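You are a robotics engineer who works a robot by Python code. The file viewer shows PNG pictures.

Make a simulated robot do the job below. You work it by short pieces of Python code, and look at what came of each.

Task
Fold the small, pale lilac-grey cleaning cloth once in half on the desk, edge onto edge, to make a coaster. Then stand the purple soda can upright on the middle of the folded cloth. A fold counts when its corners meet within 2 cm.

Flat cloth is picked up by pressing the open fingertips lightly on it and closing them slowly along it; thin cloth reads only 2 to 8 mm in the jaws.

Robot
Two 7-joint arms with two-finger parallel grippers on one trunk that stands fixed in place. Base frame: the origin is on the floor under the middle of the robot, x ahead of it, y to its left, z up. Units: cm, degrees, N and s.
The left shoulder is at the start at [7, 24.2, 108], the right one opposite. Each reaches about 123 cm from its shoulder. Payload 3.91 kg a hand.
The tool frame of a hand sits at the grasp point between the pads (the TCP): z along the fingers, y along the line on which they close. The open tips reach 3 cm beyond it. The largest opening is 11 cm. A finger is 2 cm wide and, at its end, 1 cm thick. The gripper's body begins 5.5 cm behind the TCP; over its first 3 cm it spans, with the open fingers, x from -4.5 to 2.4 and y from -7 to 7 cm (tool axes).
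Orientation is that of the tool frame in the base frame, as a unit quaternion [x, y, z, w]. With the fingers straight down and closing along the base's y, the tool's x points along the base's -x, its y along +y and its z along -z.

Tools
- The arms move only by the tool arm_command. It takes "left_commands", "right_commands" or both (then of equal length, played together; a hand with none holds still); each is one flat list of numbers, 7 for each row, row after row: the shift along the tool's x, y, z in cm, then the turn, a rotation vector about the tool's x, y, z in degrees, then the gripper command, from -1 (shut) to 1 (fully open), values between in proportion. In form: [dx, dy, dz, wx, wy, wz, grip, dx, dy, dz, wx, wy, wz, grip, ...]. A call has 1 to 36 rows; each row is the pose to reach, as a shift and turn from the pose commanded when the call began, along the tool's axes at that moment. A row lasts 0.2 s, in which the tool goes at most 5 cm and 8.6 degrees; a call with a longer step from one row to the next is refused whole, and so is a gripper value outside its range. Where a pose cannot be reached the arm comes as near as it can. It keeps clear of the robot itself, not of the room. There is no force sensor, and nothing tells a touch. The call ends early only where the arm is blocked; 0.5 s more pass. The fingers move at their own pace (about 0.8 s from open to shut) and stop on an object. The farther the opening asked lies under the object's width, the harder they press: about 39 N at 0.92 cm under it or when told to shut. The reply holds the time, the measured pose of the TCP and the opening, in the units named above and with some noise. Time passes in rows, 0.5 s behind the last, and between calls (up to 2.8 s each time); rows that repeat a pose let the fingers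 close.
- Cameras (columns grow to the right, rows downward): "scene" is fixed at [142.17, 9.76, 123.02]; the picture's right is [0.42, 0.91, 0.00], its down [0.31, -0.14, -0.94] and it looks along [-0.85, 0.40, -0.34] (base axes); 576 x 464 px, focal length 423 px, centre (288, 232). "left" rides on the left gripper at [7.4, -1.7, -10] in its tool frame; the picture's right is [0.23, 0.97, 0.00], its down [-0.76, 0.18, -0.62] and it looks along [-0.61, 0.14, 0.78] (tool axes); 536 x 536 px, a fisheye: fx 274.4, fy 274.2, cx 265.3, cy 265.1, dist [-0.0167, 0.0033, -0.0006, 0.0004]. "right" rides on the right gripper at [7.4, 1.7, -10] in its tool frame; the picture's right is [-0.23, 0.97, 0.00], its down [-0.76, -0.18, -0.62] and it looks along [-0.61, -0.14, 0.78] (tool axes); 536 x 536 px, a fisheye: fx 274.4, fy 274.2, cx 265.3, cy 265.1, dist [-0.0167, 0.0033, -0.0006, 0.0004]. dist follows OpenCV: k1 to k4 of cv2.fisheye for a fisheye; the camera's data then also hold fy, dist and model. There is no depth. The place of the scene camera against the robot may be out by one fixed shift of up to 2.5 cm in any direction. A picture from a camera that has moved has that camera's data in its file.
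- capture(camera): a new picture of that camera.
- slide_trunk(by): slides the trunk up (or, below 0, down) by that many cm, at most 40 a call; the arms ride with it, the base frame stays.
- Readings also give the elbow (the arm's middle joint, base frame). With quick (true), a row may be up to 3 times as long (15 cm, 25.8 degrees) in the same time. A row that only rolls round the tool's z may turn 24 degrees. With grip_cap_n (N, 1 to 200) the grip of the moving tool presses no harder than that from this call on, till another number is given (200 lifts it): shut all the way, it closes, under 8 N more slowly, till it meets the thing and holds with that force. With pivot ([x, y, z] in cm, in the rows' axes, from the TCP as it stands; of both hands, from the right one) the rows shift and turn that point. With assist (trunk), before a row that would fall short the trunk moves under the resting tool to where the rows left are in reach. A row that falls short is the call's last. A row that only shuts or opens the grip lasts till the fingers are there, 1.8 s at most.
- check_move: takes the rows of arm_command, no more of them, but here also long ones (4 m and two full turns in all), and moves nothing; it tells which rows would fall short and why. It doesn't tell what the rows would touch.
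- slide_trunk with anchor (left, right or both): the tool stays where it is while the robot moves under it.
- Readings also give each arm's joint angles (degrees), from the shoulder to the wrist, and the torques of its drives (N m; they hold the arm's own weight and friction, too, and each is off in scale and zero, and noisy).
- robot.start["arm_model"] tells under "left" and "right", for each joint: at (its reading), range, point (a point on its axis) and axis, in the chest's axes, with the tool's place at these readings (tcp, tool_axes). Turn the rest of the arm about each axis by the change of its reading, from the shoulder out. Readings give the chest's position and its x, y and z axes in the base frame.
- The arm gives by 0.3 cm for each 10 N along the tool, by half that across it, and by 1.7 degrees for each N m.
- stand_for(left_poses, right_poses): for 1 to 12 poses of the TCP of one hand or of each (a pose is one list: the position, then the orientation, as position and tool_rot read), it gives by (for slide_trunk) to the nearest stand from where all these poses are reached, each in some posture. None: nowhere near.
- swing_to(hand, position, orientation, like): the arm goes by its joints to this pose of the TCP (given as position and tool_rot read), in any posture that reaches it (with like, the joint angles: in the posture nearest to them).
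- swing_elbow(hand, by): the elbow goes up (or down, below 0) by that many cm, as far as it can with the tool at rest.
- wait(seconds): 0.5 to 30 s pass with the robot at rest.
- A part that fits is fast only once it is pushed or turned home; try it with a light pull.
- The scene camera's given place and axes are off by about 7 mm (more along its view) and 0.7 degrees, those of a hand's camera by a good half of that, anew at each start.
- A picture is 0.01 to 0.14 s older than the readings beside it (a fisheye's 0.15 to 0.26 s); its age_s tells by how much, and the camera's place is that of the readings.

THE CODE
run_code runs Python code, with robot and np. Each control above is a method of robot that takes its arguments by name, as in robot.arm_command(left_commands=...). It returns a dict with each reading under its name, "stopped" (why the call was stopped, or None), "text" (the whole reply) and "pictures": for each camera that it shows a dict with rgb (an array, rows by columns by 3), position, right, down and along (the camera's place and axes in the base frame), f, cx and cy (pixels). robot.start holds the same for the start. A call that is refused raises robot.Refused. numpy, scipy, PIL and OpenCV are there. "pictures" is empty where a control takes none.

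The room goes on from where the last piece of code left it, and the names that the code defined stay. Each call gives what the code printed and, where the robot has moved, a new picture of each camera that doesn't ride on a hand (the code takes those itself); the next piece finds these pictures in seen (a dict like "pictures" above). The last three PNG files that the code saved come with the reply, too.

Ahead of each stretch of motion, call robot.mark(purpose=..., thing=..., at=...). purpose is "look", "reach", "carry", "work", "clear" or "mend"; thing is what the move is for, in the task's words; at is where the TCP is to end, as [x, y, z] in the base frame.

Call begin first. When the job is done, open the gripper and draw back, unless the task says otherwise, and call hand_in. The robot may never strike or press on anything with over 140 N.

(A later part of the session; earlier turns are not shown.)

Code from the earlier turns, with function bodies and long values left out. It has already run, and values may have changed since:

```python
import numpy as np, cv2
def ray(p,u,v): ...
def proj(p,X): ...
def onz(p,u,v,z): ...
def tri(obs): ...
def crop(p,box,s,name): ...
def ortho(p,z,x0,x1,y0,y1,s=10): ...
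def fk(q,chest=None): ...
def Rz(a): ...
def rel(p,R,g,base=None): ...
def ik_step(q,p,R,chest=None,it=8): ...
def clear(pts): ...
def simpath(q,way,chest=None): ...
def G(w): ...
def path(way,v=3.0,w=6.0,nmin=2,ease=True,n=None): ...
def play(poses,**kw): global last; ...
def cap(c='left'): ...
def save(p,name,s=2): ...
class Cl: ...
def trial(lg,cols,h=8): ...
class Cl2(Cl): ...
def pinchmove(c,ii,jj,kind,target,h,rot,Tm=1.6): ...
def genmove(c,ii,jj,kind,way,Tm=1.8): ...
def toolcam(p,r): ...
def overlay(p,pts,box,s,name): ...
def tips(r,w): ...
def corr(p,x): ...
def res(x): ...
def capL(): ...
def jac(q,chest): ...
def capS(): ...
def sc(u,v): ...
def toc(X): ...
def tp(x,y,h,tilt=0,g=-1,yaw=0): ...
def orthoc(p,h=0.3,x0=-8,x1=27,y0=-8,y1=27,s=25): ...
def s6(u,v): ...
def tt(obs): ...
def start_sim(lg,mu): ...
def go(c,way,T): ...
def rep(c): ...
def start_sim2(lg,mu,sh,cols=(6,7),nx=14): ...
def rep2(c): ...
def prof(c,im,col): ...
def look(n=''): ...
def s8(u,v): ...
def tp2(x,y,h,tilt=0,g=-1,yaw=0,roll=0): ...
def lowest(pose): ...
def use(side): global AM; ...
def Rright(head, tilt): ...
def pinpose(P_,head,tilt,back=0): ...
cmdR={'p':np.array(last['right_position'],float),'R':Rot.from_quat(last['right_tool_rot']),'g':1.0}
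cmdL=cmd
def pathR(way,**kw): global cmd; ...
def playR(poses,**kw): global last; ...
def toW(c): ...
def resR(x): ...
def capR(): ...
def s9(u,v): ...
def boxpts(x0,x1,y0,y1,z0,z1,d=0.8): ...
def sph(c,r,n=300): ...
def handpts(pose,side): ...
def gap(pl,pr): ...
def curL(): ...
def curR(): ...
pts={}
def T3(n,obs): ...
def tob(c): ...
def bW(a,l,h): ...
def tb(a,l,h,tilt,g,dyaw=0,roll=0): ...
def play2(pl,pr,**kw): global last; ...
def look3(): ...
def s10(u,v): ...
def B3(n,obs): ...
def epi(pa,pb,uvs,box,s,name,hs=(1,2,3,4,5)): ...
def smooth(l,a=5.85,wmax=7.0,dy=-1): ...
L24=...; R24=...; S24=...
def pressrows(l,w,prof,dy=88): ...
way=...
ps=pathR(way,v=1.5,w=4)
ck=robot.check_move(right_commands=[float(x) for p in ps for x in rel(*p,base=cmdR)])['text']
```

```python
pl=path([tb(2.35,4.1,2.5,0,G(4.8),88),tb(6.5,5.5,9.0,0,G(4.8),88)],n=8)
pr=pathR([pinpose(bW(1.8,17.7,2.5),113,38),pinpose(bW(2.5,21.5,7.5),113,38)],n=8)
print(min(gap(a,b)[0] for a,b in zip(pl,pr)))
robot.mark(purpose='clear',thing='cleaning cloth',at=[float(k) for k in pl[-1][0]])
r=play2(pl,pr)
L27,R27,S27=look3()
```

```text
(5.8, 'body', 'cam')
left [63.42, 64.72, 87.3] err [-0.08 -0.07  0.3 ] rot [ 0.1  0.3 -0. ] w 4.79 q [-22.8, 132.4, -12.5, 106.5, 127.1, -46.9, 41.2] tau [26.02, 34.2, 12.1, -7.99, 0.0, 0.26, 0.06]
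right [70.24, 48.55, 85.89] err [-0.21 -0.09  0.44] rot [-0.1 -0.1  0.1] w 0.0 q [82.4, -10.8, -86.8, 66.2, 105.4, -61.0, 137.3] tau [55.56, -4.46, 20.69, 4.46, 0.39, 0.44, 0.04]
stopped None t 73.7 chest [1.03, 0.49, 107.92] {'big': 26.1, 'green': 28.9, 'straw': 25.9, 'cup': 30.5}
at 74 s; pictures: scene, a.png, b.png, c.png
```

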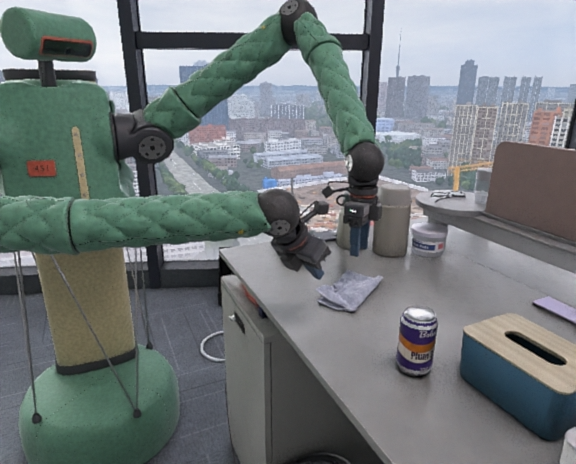

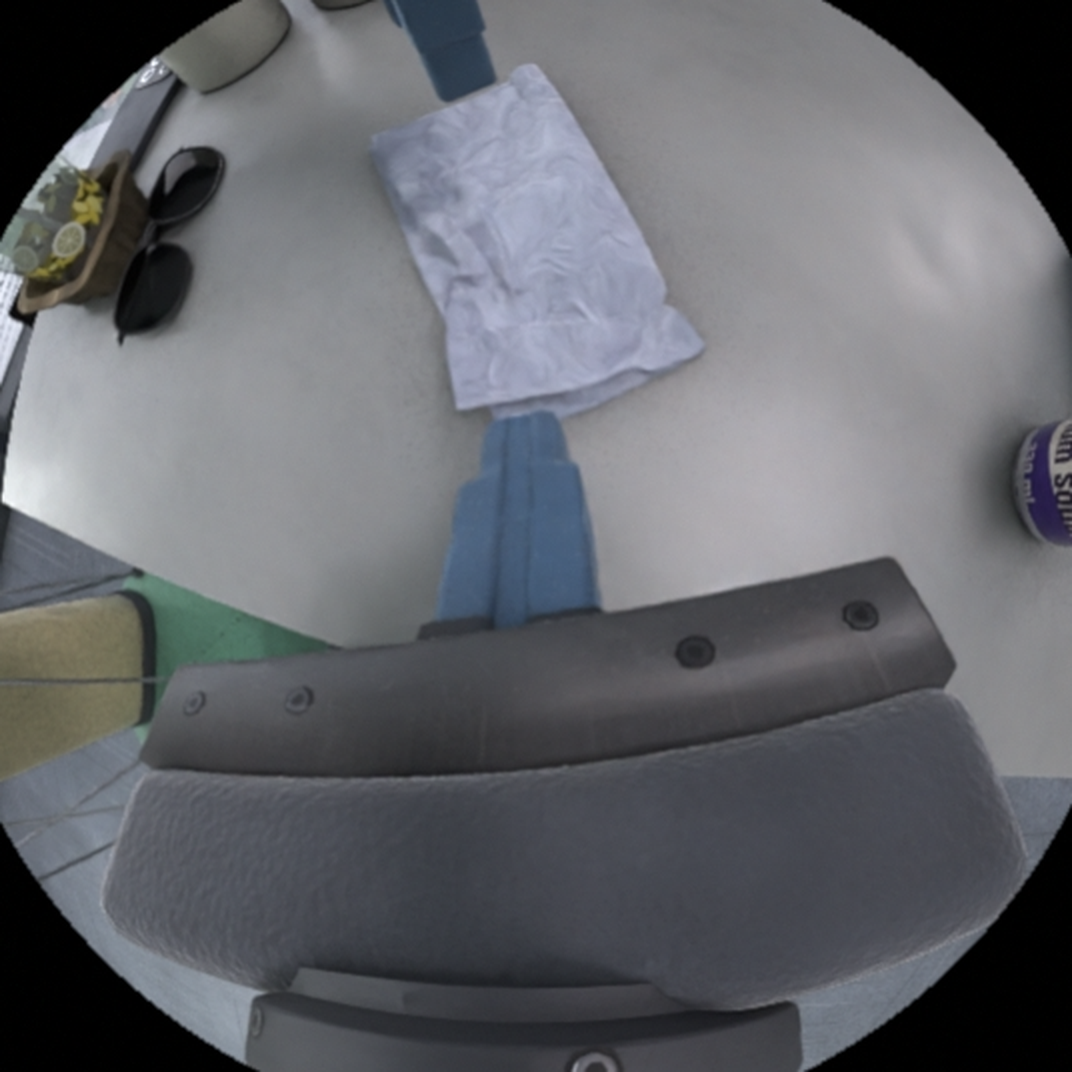

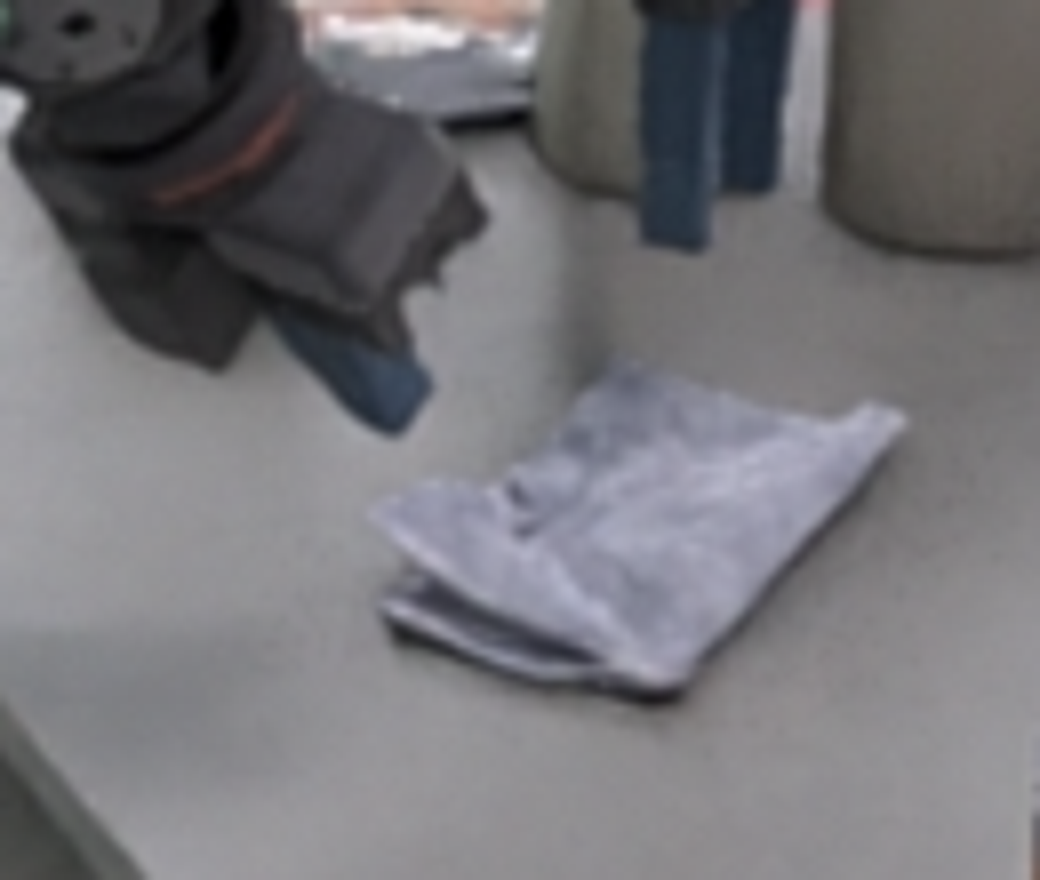

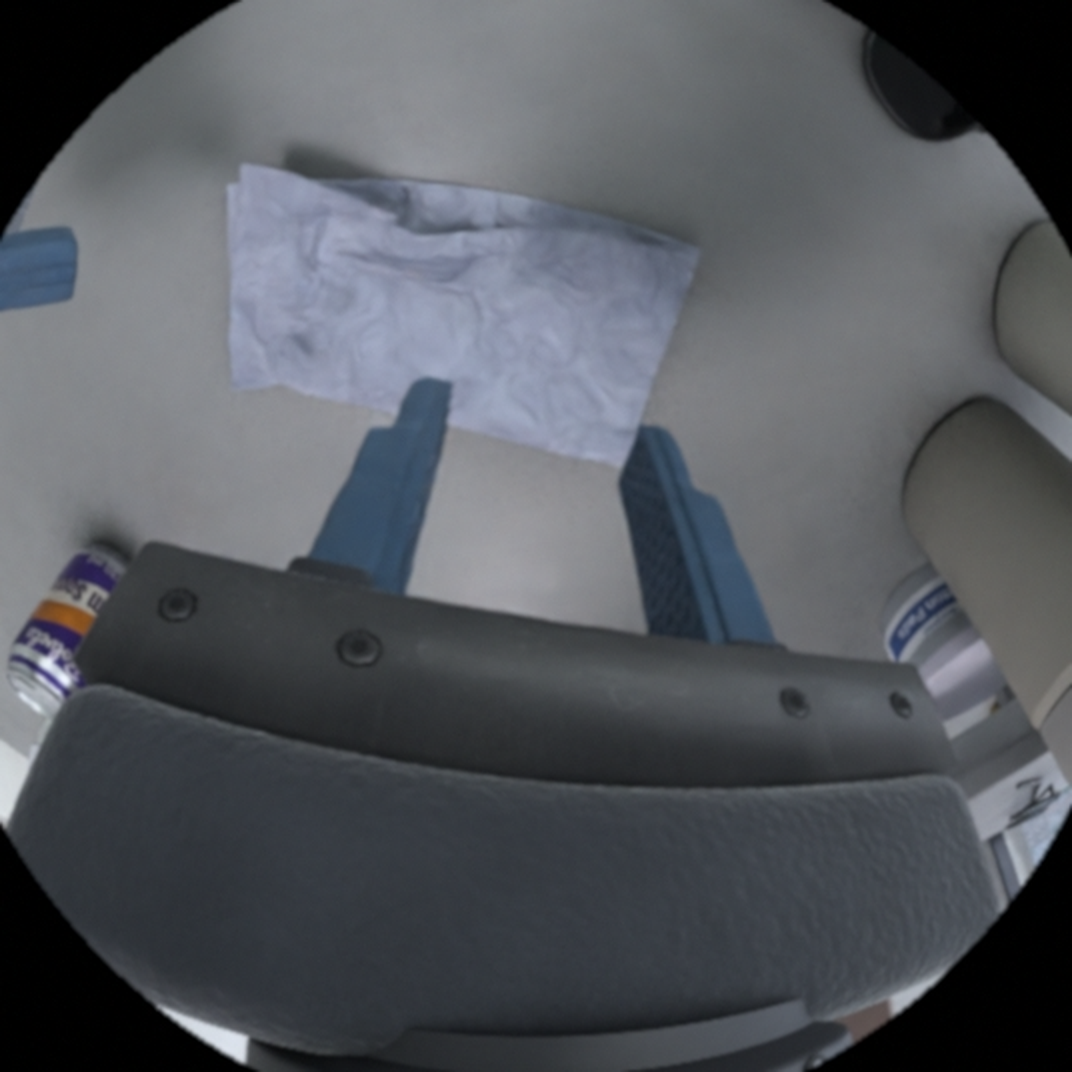

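```python
B3('C',[(L27,120.3,81.5),(R27,228,204.7),(S27,*s10(368,515))])
B3('D',[(L27,113,92),(S27,*s10(380,605))])
B3('AB',[(L27,349.5,124),(R27,186,68),(S27,*s10(622,365))])
B3('hAB',[(L27,309,233),(R27,268,32),(S27,*s10(907,413))])
B3('hDC',[(L27,116,194),(R27,353,173.5),(S27,*s10(685,680))])
print('C-D',pts['C']-pts['D'],np.linalg.norm(pts['C']-pts['D']))
crop(L27,(100,65,365,245),5,'a.png');crop(R27,(170,20,370,225),6,'b.png');crop(S27,(308,262,392,318),14,'c.png')
```

```text
C [ 0.29 17.34  3.09] [0.03 0.02 0.03]
D [ 1.31 18.92  1.2 ] [0.13 0.13]
AB [ 1.49 -0.01  1.05] [0.38 0.21 0.2 ]
hAB [11.26  0.67  1.73] [0.19 0.17 0.21]
hDC [10.54 18.72  1.13] [0.07 0.06 0.02]
C-D [-1.88  0.06  1.89] 2.666477076593759
at 74 s; pictures: a.png, b.png, c.png
```

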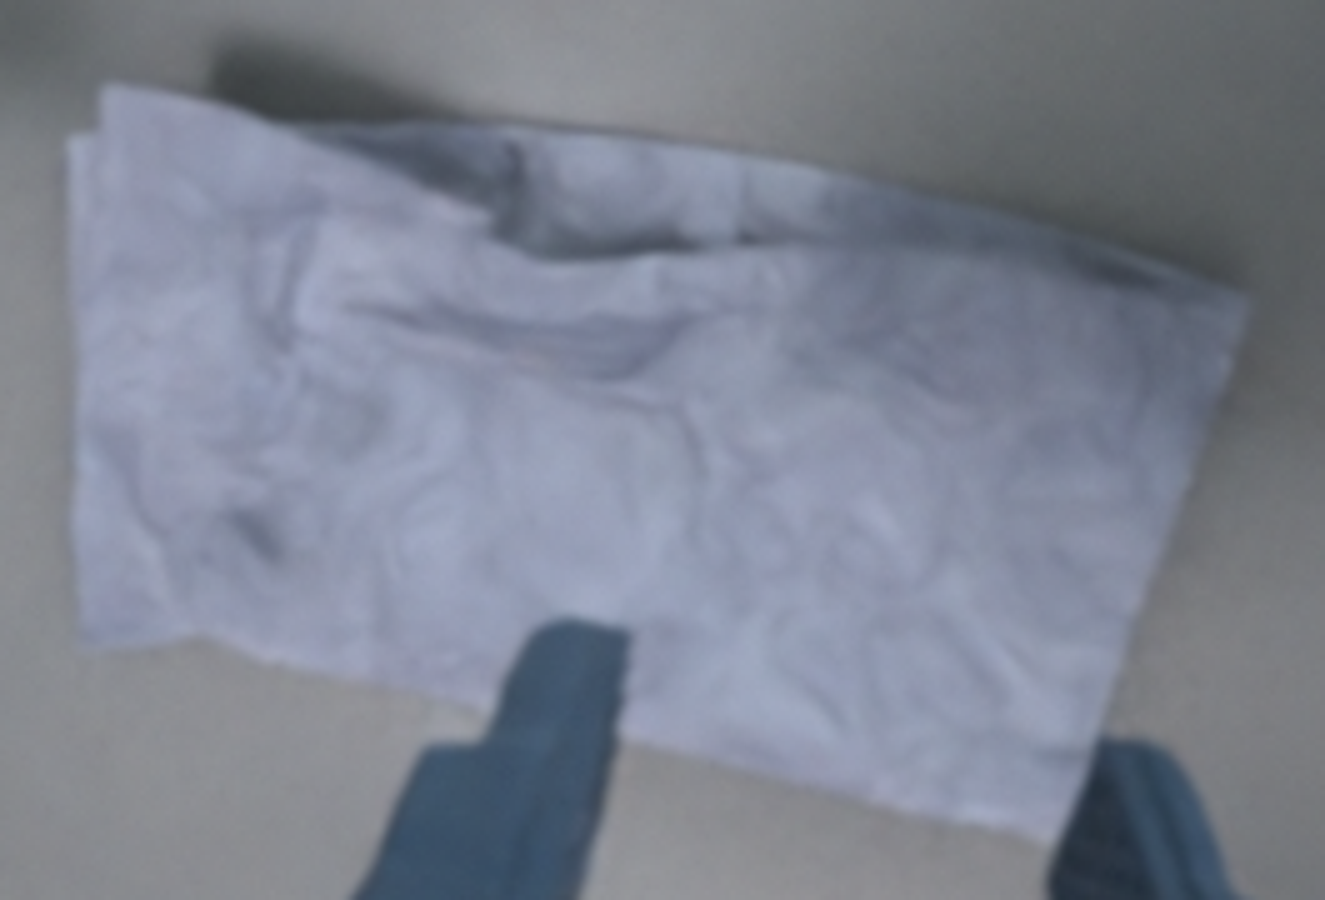

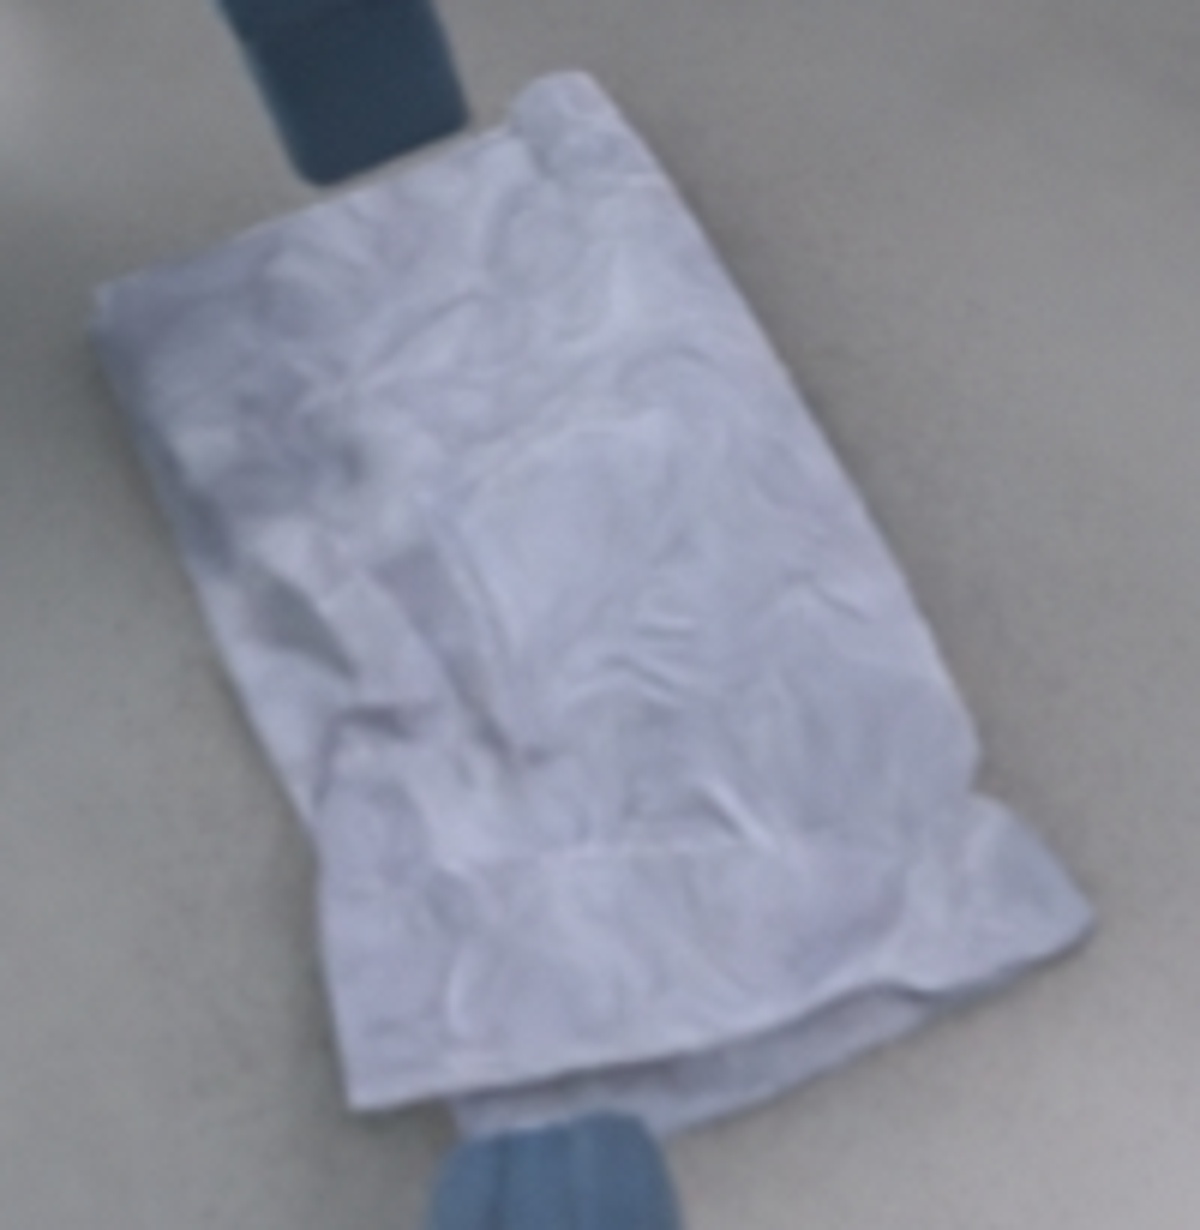

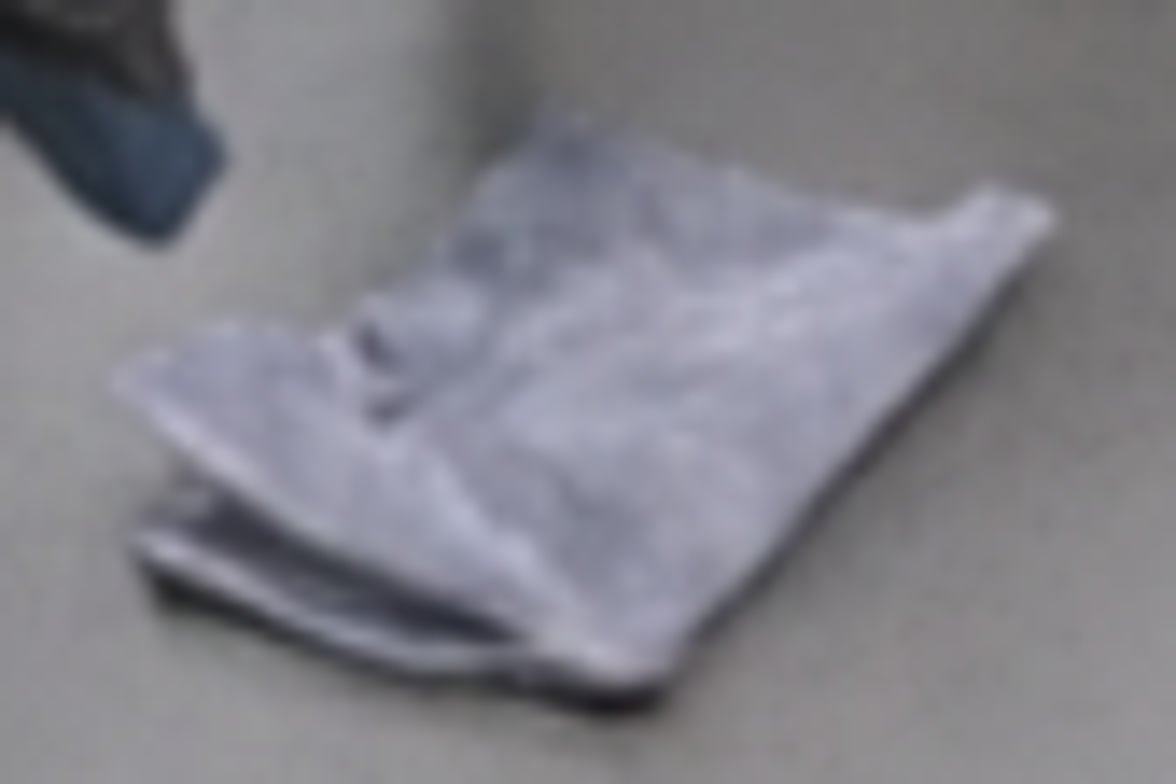

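```python
epi(L27,R27,((197,108),(180,101),(160,91),(210,116),(235,115)),(190,90,300,220),8,'a.png',hs=(0.5,1,2,3))
Lp=tb(2.4,11.5,-0.2,0,G(3.6),88)
for hd,tl in ((113,45),(113,52),(113,56),(120,56)):
    print(hd,tl,[(gap(Lp,pinpose(bW(2.2,l,h),hd,tl))[0],round(lowest(pinpose(bW(2.2,l,h),hd,tl)),1)) for l,h in ((16.5,3),(16.5,0),(18.2,0))])
```

```text
(197, 108) [[2.36, 11.88, 0.5], [2.3, 11.77, 1.0], [2.18, 11.56, 2.0], [2.06, 11.33, 3.0]]
(180, 101) [[1.9, 13.32, 0.5], [1.85, 13.18, 1.0], [1.75, 12.9, 2.0], [1.65, 12.61, 3.0]]
(160, 91) [[1.16, 15.08, 0.5], [1.13, 14.89, 1.0], [1.06, 14.53, 2.0], [0.99, 14.16, 3.0]]
(210, 116) [[2.89, 10.77, 0.5], [2.82, 10.68, 1.0], [2.67, 10.52, 2.0], [2.53, 10.35, 3.0]]
(235, 115) [[2.54, 8.86, 0.5], [2.48, 8.82, 1.0], [2.35, 8.74, 2.0], [2.22, 8.67, 3.0]]
113 45 [((0.2, 'body', 'fing'), np.float64(6.5)), ((0.1, 'body', 'cam'), np.float64(3.5)), ((1.3, 'body', 'cam'), np.float64(3.5))]
113 52 [((0.5, 'fing', 'fing'), np.float64(5.4)), ((0.5, 'fing', 'fing'), np.float64(2.4)), ((2.2, 'fing', 'fing'), np.float64(2.4))]
113 56 [((0.6, 'fing', 'fing'), np.float64(4.8)), ((0.6, 'fing', 'fing'), np.float64(1.8)), ((2.3, 'fing', 'fing'), np.float64(1.8))]
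120 56 [((0.8, 'fing', 'fing'), np.float64(4.8)), ((0.8, 'fing', 'fing'), np.float64(1.8)), ((2.4, 'fing', 'fing'), np.float64(1.8))]
at 74 s; pictures: a.png
```

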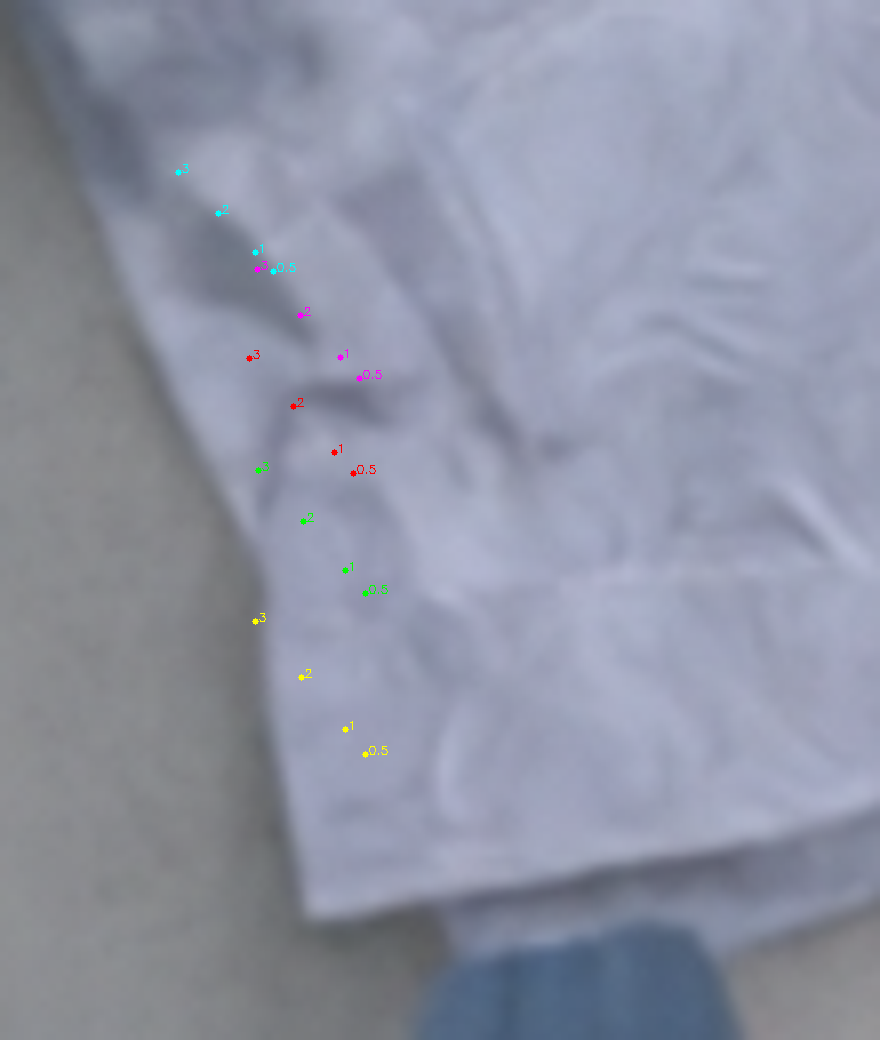

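```python
pl=path([tb(3.9,10.8,4.6,0,G(2.6),88),tb(3.3,11.3,2.7,0,G(2.6),88)],n=6)
pl+=[tb(a,11.4,h-0.29,0,G(w),88) for a,h,w in ((3.1,2.2,2.6),(2.9,1.5,3.0),(2.75,0.9,3.0),(2.7,0.45,3.4),(2.7,0.2,3.4),(2.7,0.05,3.4))]
pr=pathR([pinpose(bW(1.9,18.3,4.2),118,54)],n=9)
pr+=[pinpose(bW(a,l,h),118,54) for a,l,h in ((1.8,17.5,3.3),(1.8,17.2,2.4),(1.9,17.2,1.5),(2.0,17.4,0.7),(2.15,17.7,0.15),(2.3,18.0,-0.15),(2.3,18.05,-0.25))]
pl+=[pl[-1]]*(len(pr)-len(pl))
print([gap(a,b)[0][0] for a,b in zip(pl,pr)])
ck=robot.check_move(left_commands=[float(x) for p in pl for x in rel(*p,base=cmdL)],right_commands=[float(x) for p in pr for x in rel(*p,base=cmdR)])['text'];print(ck)
if 'every row is in reach' in ck and min(gap(a,b)[0][0] for a,b in zip(pl,pr))>0.9:
    robot.mark(purpose='work',thing='cleaning cloth (press the top edge flat)',at=[float(k) for k in pl[-1][0]])
    r=play2(pl,pr)
    L28,R28,S28=look3()
```

```text
[7.2, 5.9, 4.8, 4.3, 4.0, 3.1, 2.6, 2.3, 1.9, 1.8, 1.6, 1.6, 1.8, 2.1, 2.3, 2.4]
every row is in reach
left [63.75, 57.74, 78.19] err [-0.31 -0.06  0.43] rot [ 0.1  0.1 -0. ] w 3.37 q [-34.9, 133.3, -5.6, 110.1, 119.4, -38.2, 53.5] tau [27.87, 27.53, 10.14, -4.66, -0.03, -0.03, 0.13]
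right [68.58, 50.65, 77.67] err [-0.06  0.03  0.39] rot [ 0.  -0.1  0.1] w 0.0 q [69.5, -11.6, -81.5, 61.9, 110.6, -56.6, 119.8] tau [51.94, -8.53, 17.61, 8.47, 0.35, 0.2, -0.07]
stopped None t 77.2 chest [0.98, 0.43, 107.94] {'big': 27.6, 'green': 28.2, 'straw': 22.4, 'cup': 25.3}
at 77 s; pictures: scene, a.png, b.png, c.png
```

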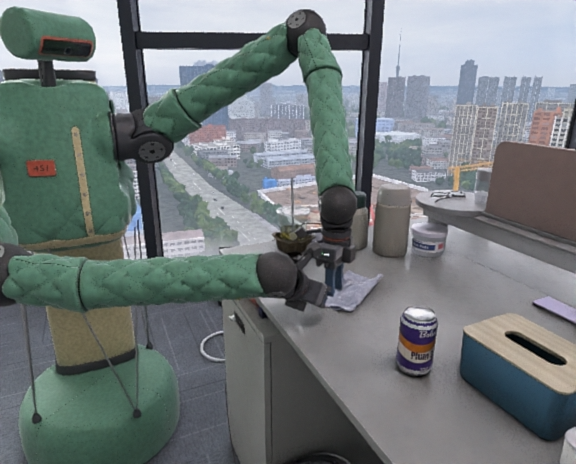

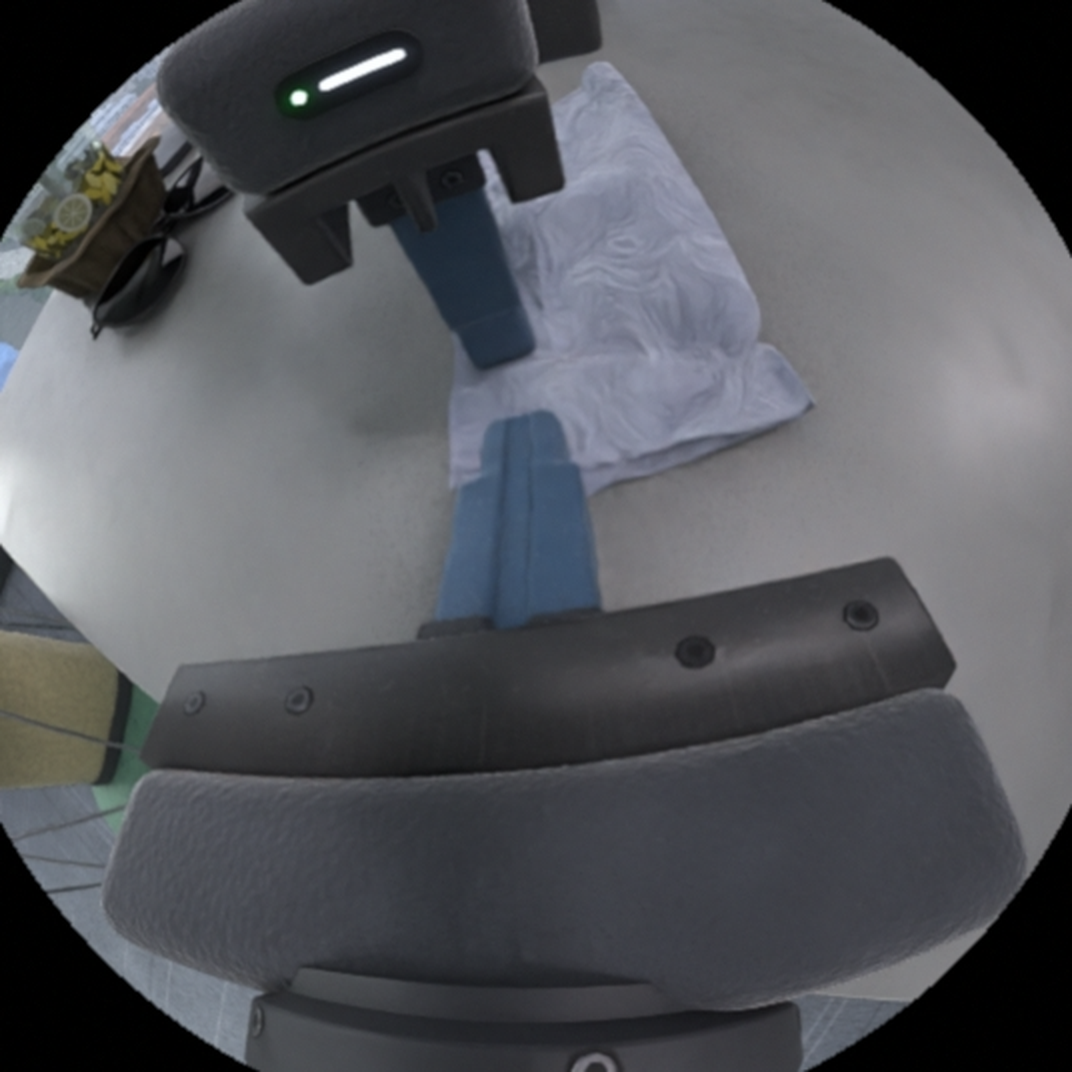

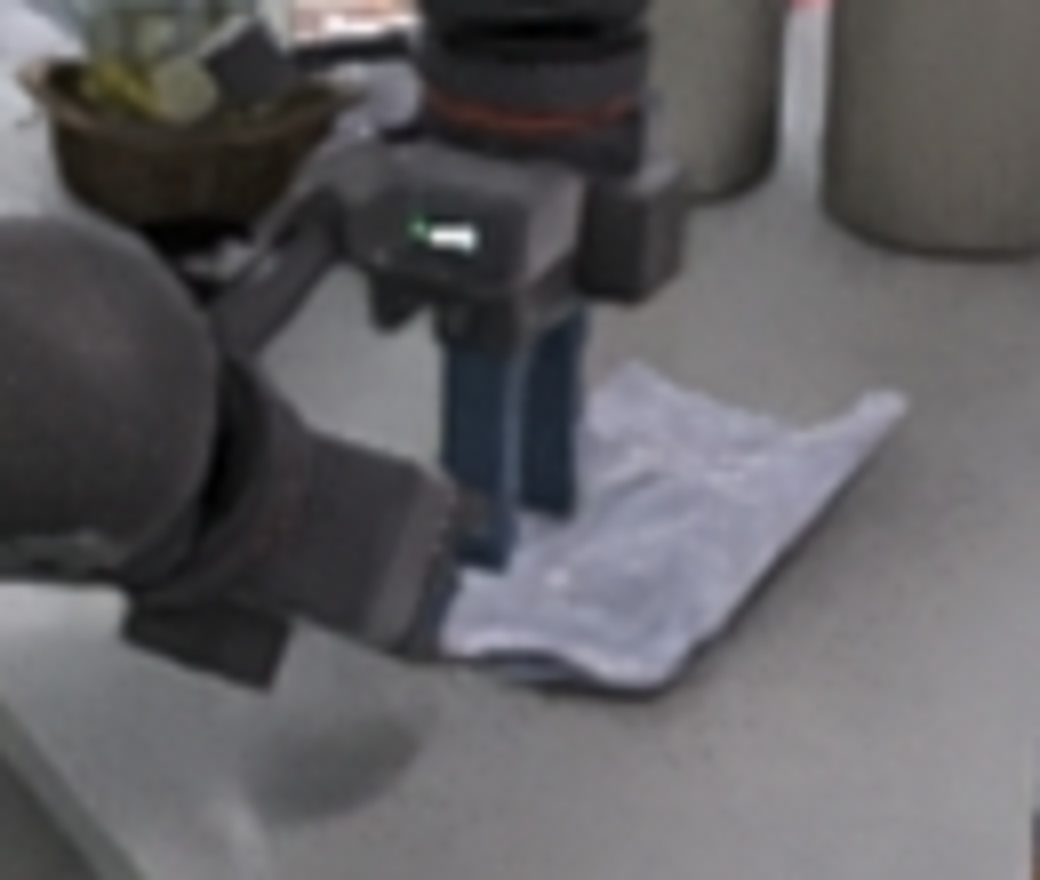

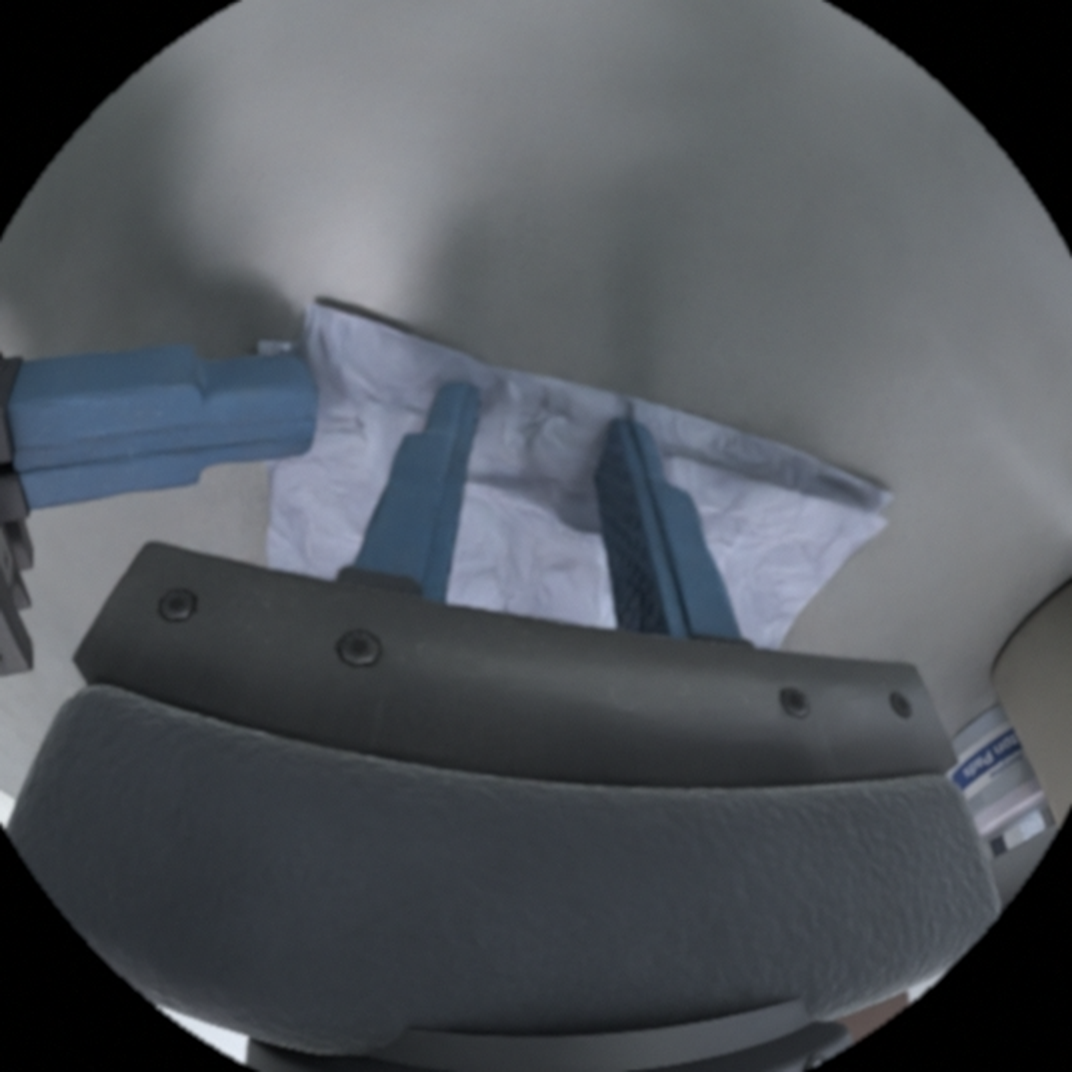

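```python
import inspect
L29,R29,S29=look3()
```

```text
at 77 s; pictures: a.png, b.png, c.png
```

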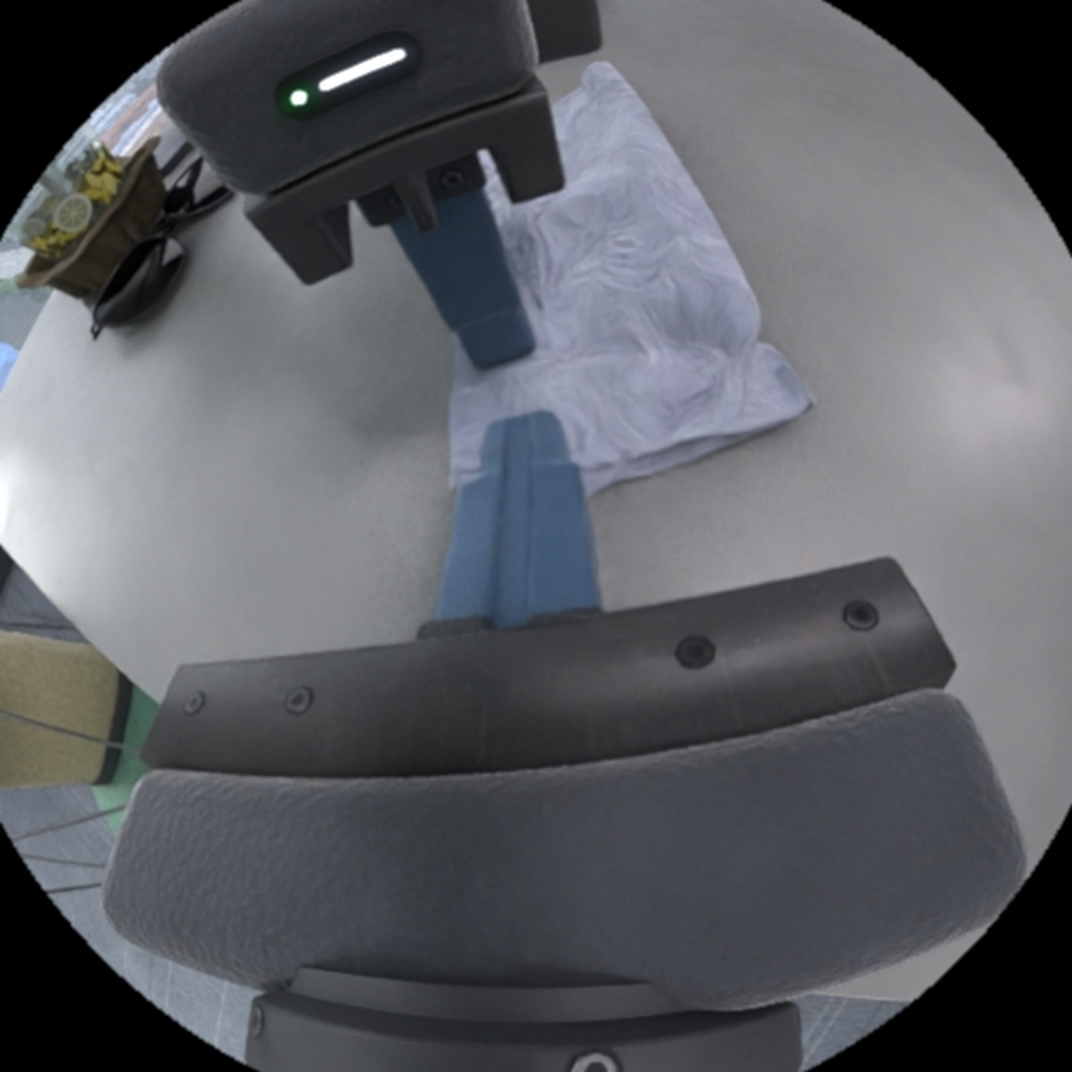

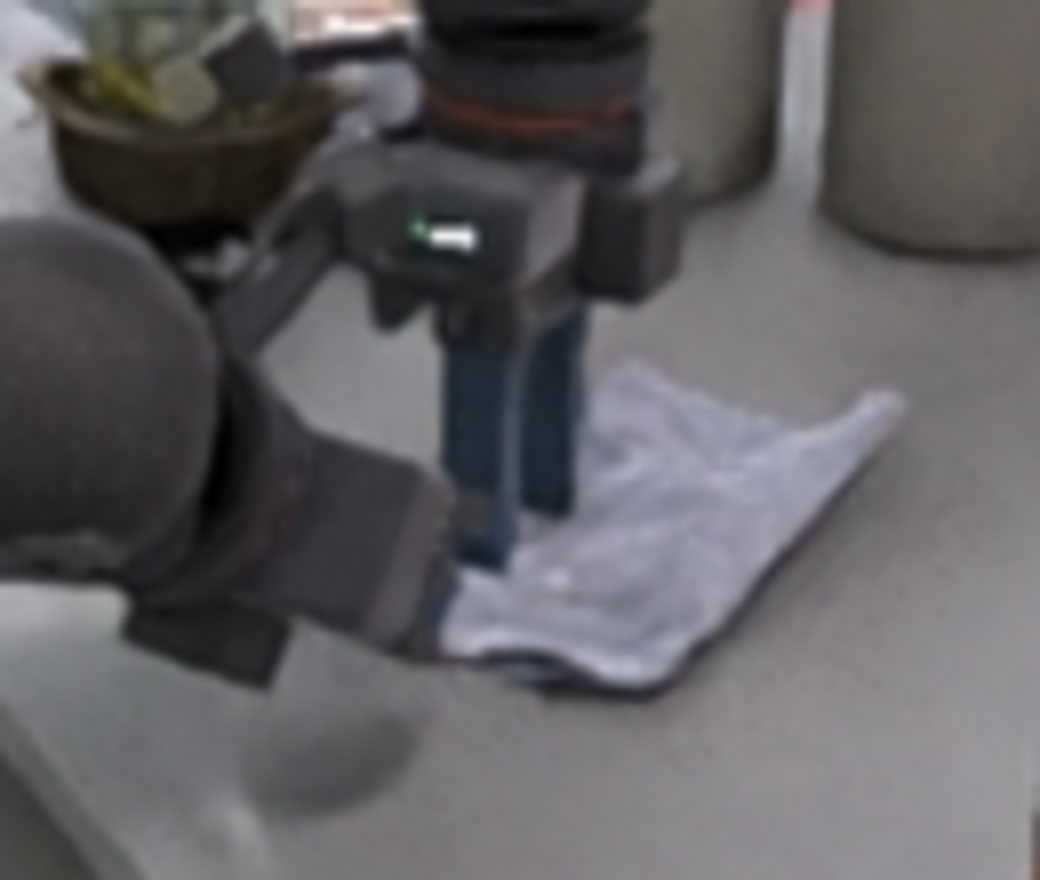

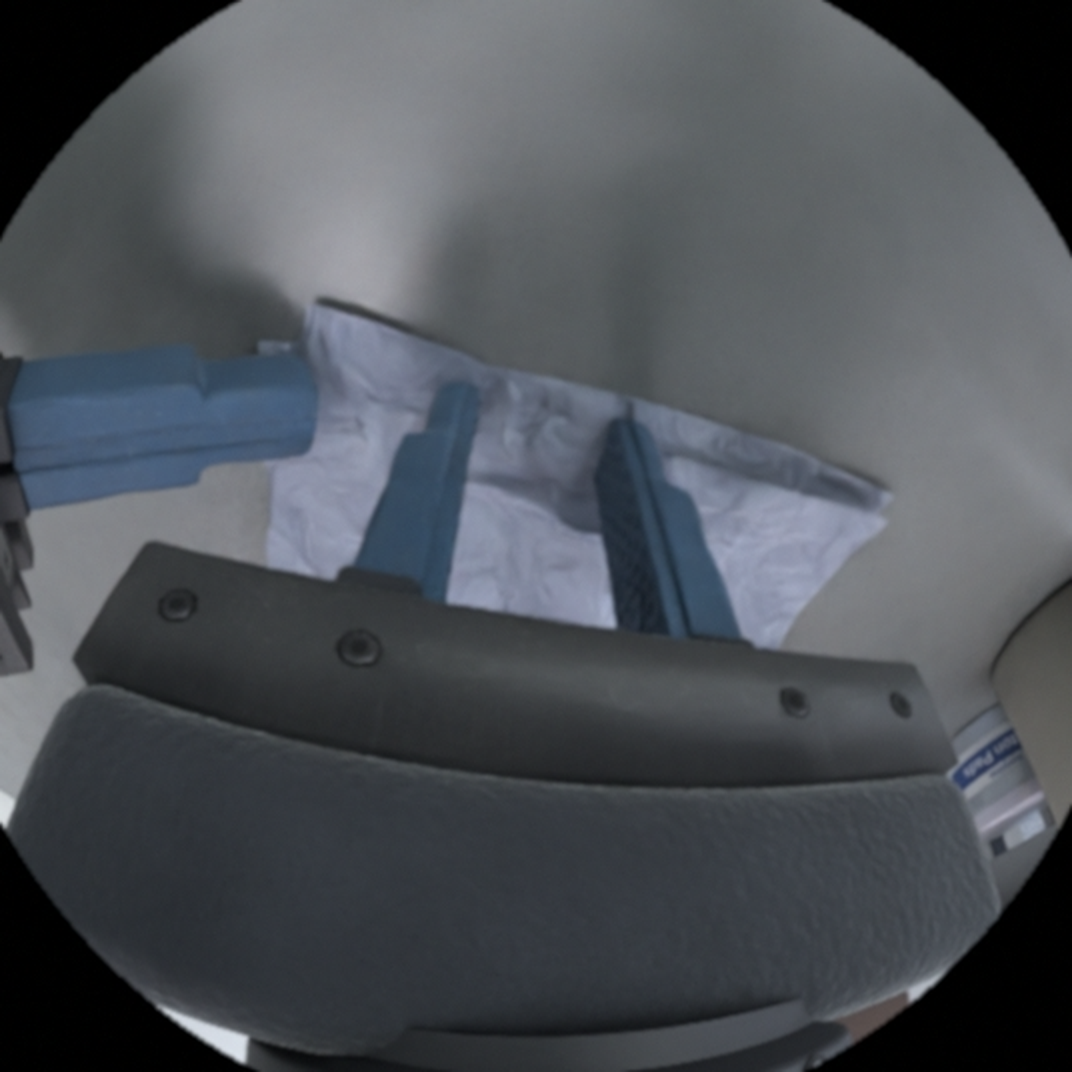

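```python
B3('C',[(L29,158,151.5),(R29,225.5,244)])
for h in (0.1,0.3,0.6,1.0): print(h,'C',tob(toc(onz(L29,158,151.5,75+h))),'D',tob(toc(onz(L29,128.5,171,75+h))),'A',tob(toc(onz(L29,446,247,75+h))),'B',tob(toc(onz(L29,443.5,261,75+h))))
crop(L29,(100,120,260,280),6,'a.png');crop(R29,(200,170,420,290),5,'b.png');crop(L29,(330,190,470,330),7,'c.png')
```

```text
C [-0.21 17.52  0.26] [0.06 0.06]
0.1 C [-0.11 17.55  0.1 ] D [ 1.12 19.23  0.1 ] A [ 1.95 -0.76  0.1 ] B [ 3.06 -1.31  0.1 ]
0.3 C [-0.17 17.48  0.3 ] D [ 1.04 19.13  0.3 ] A [ 1.86 -0.56  0.3 ] B [ 2.95 -1.09  0.3 ]
0.6 C [-0.25 17.37  0.6 ] D [ 0.91 18.99  0.6 ] A [ 1.72 -0.24  0.6 ] B [ 2.78 -0.76  0.6 ]
1.0 C [-0.38 17.23  1.  ] D [ 0.75 18.79  1.  ] A [1.54 0.18 1.  ] B [ 2.56 -0.32  1.  ]
at 77 s; pictures: a.png, b.png, c.png
```

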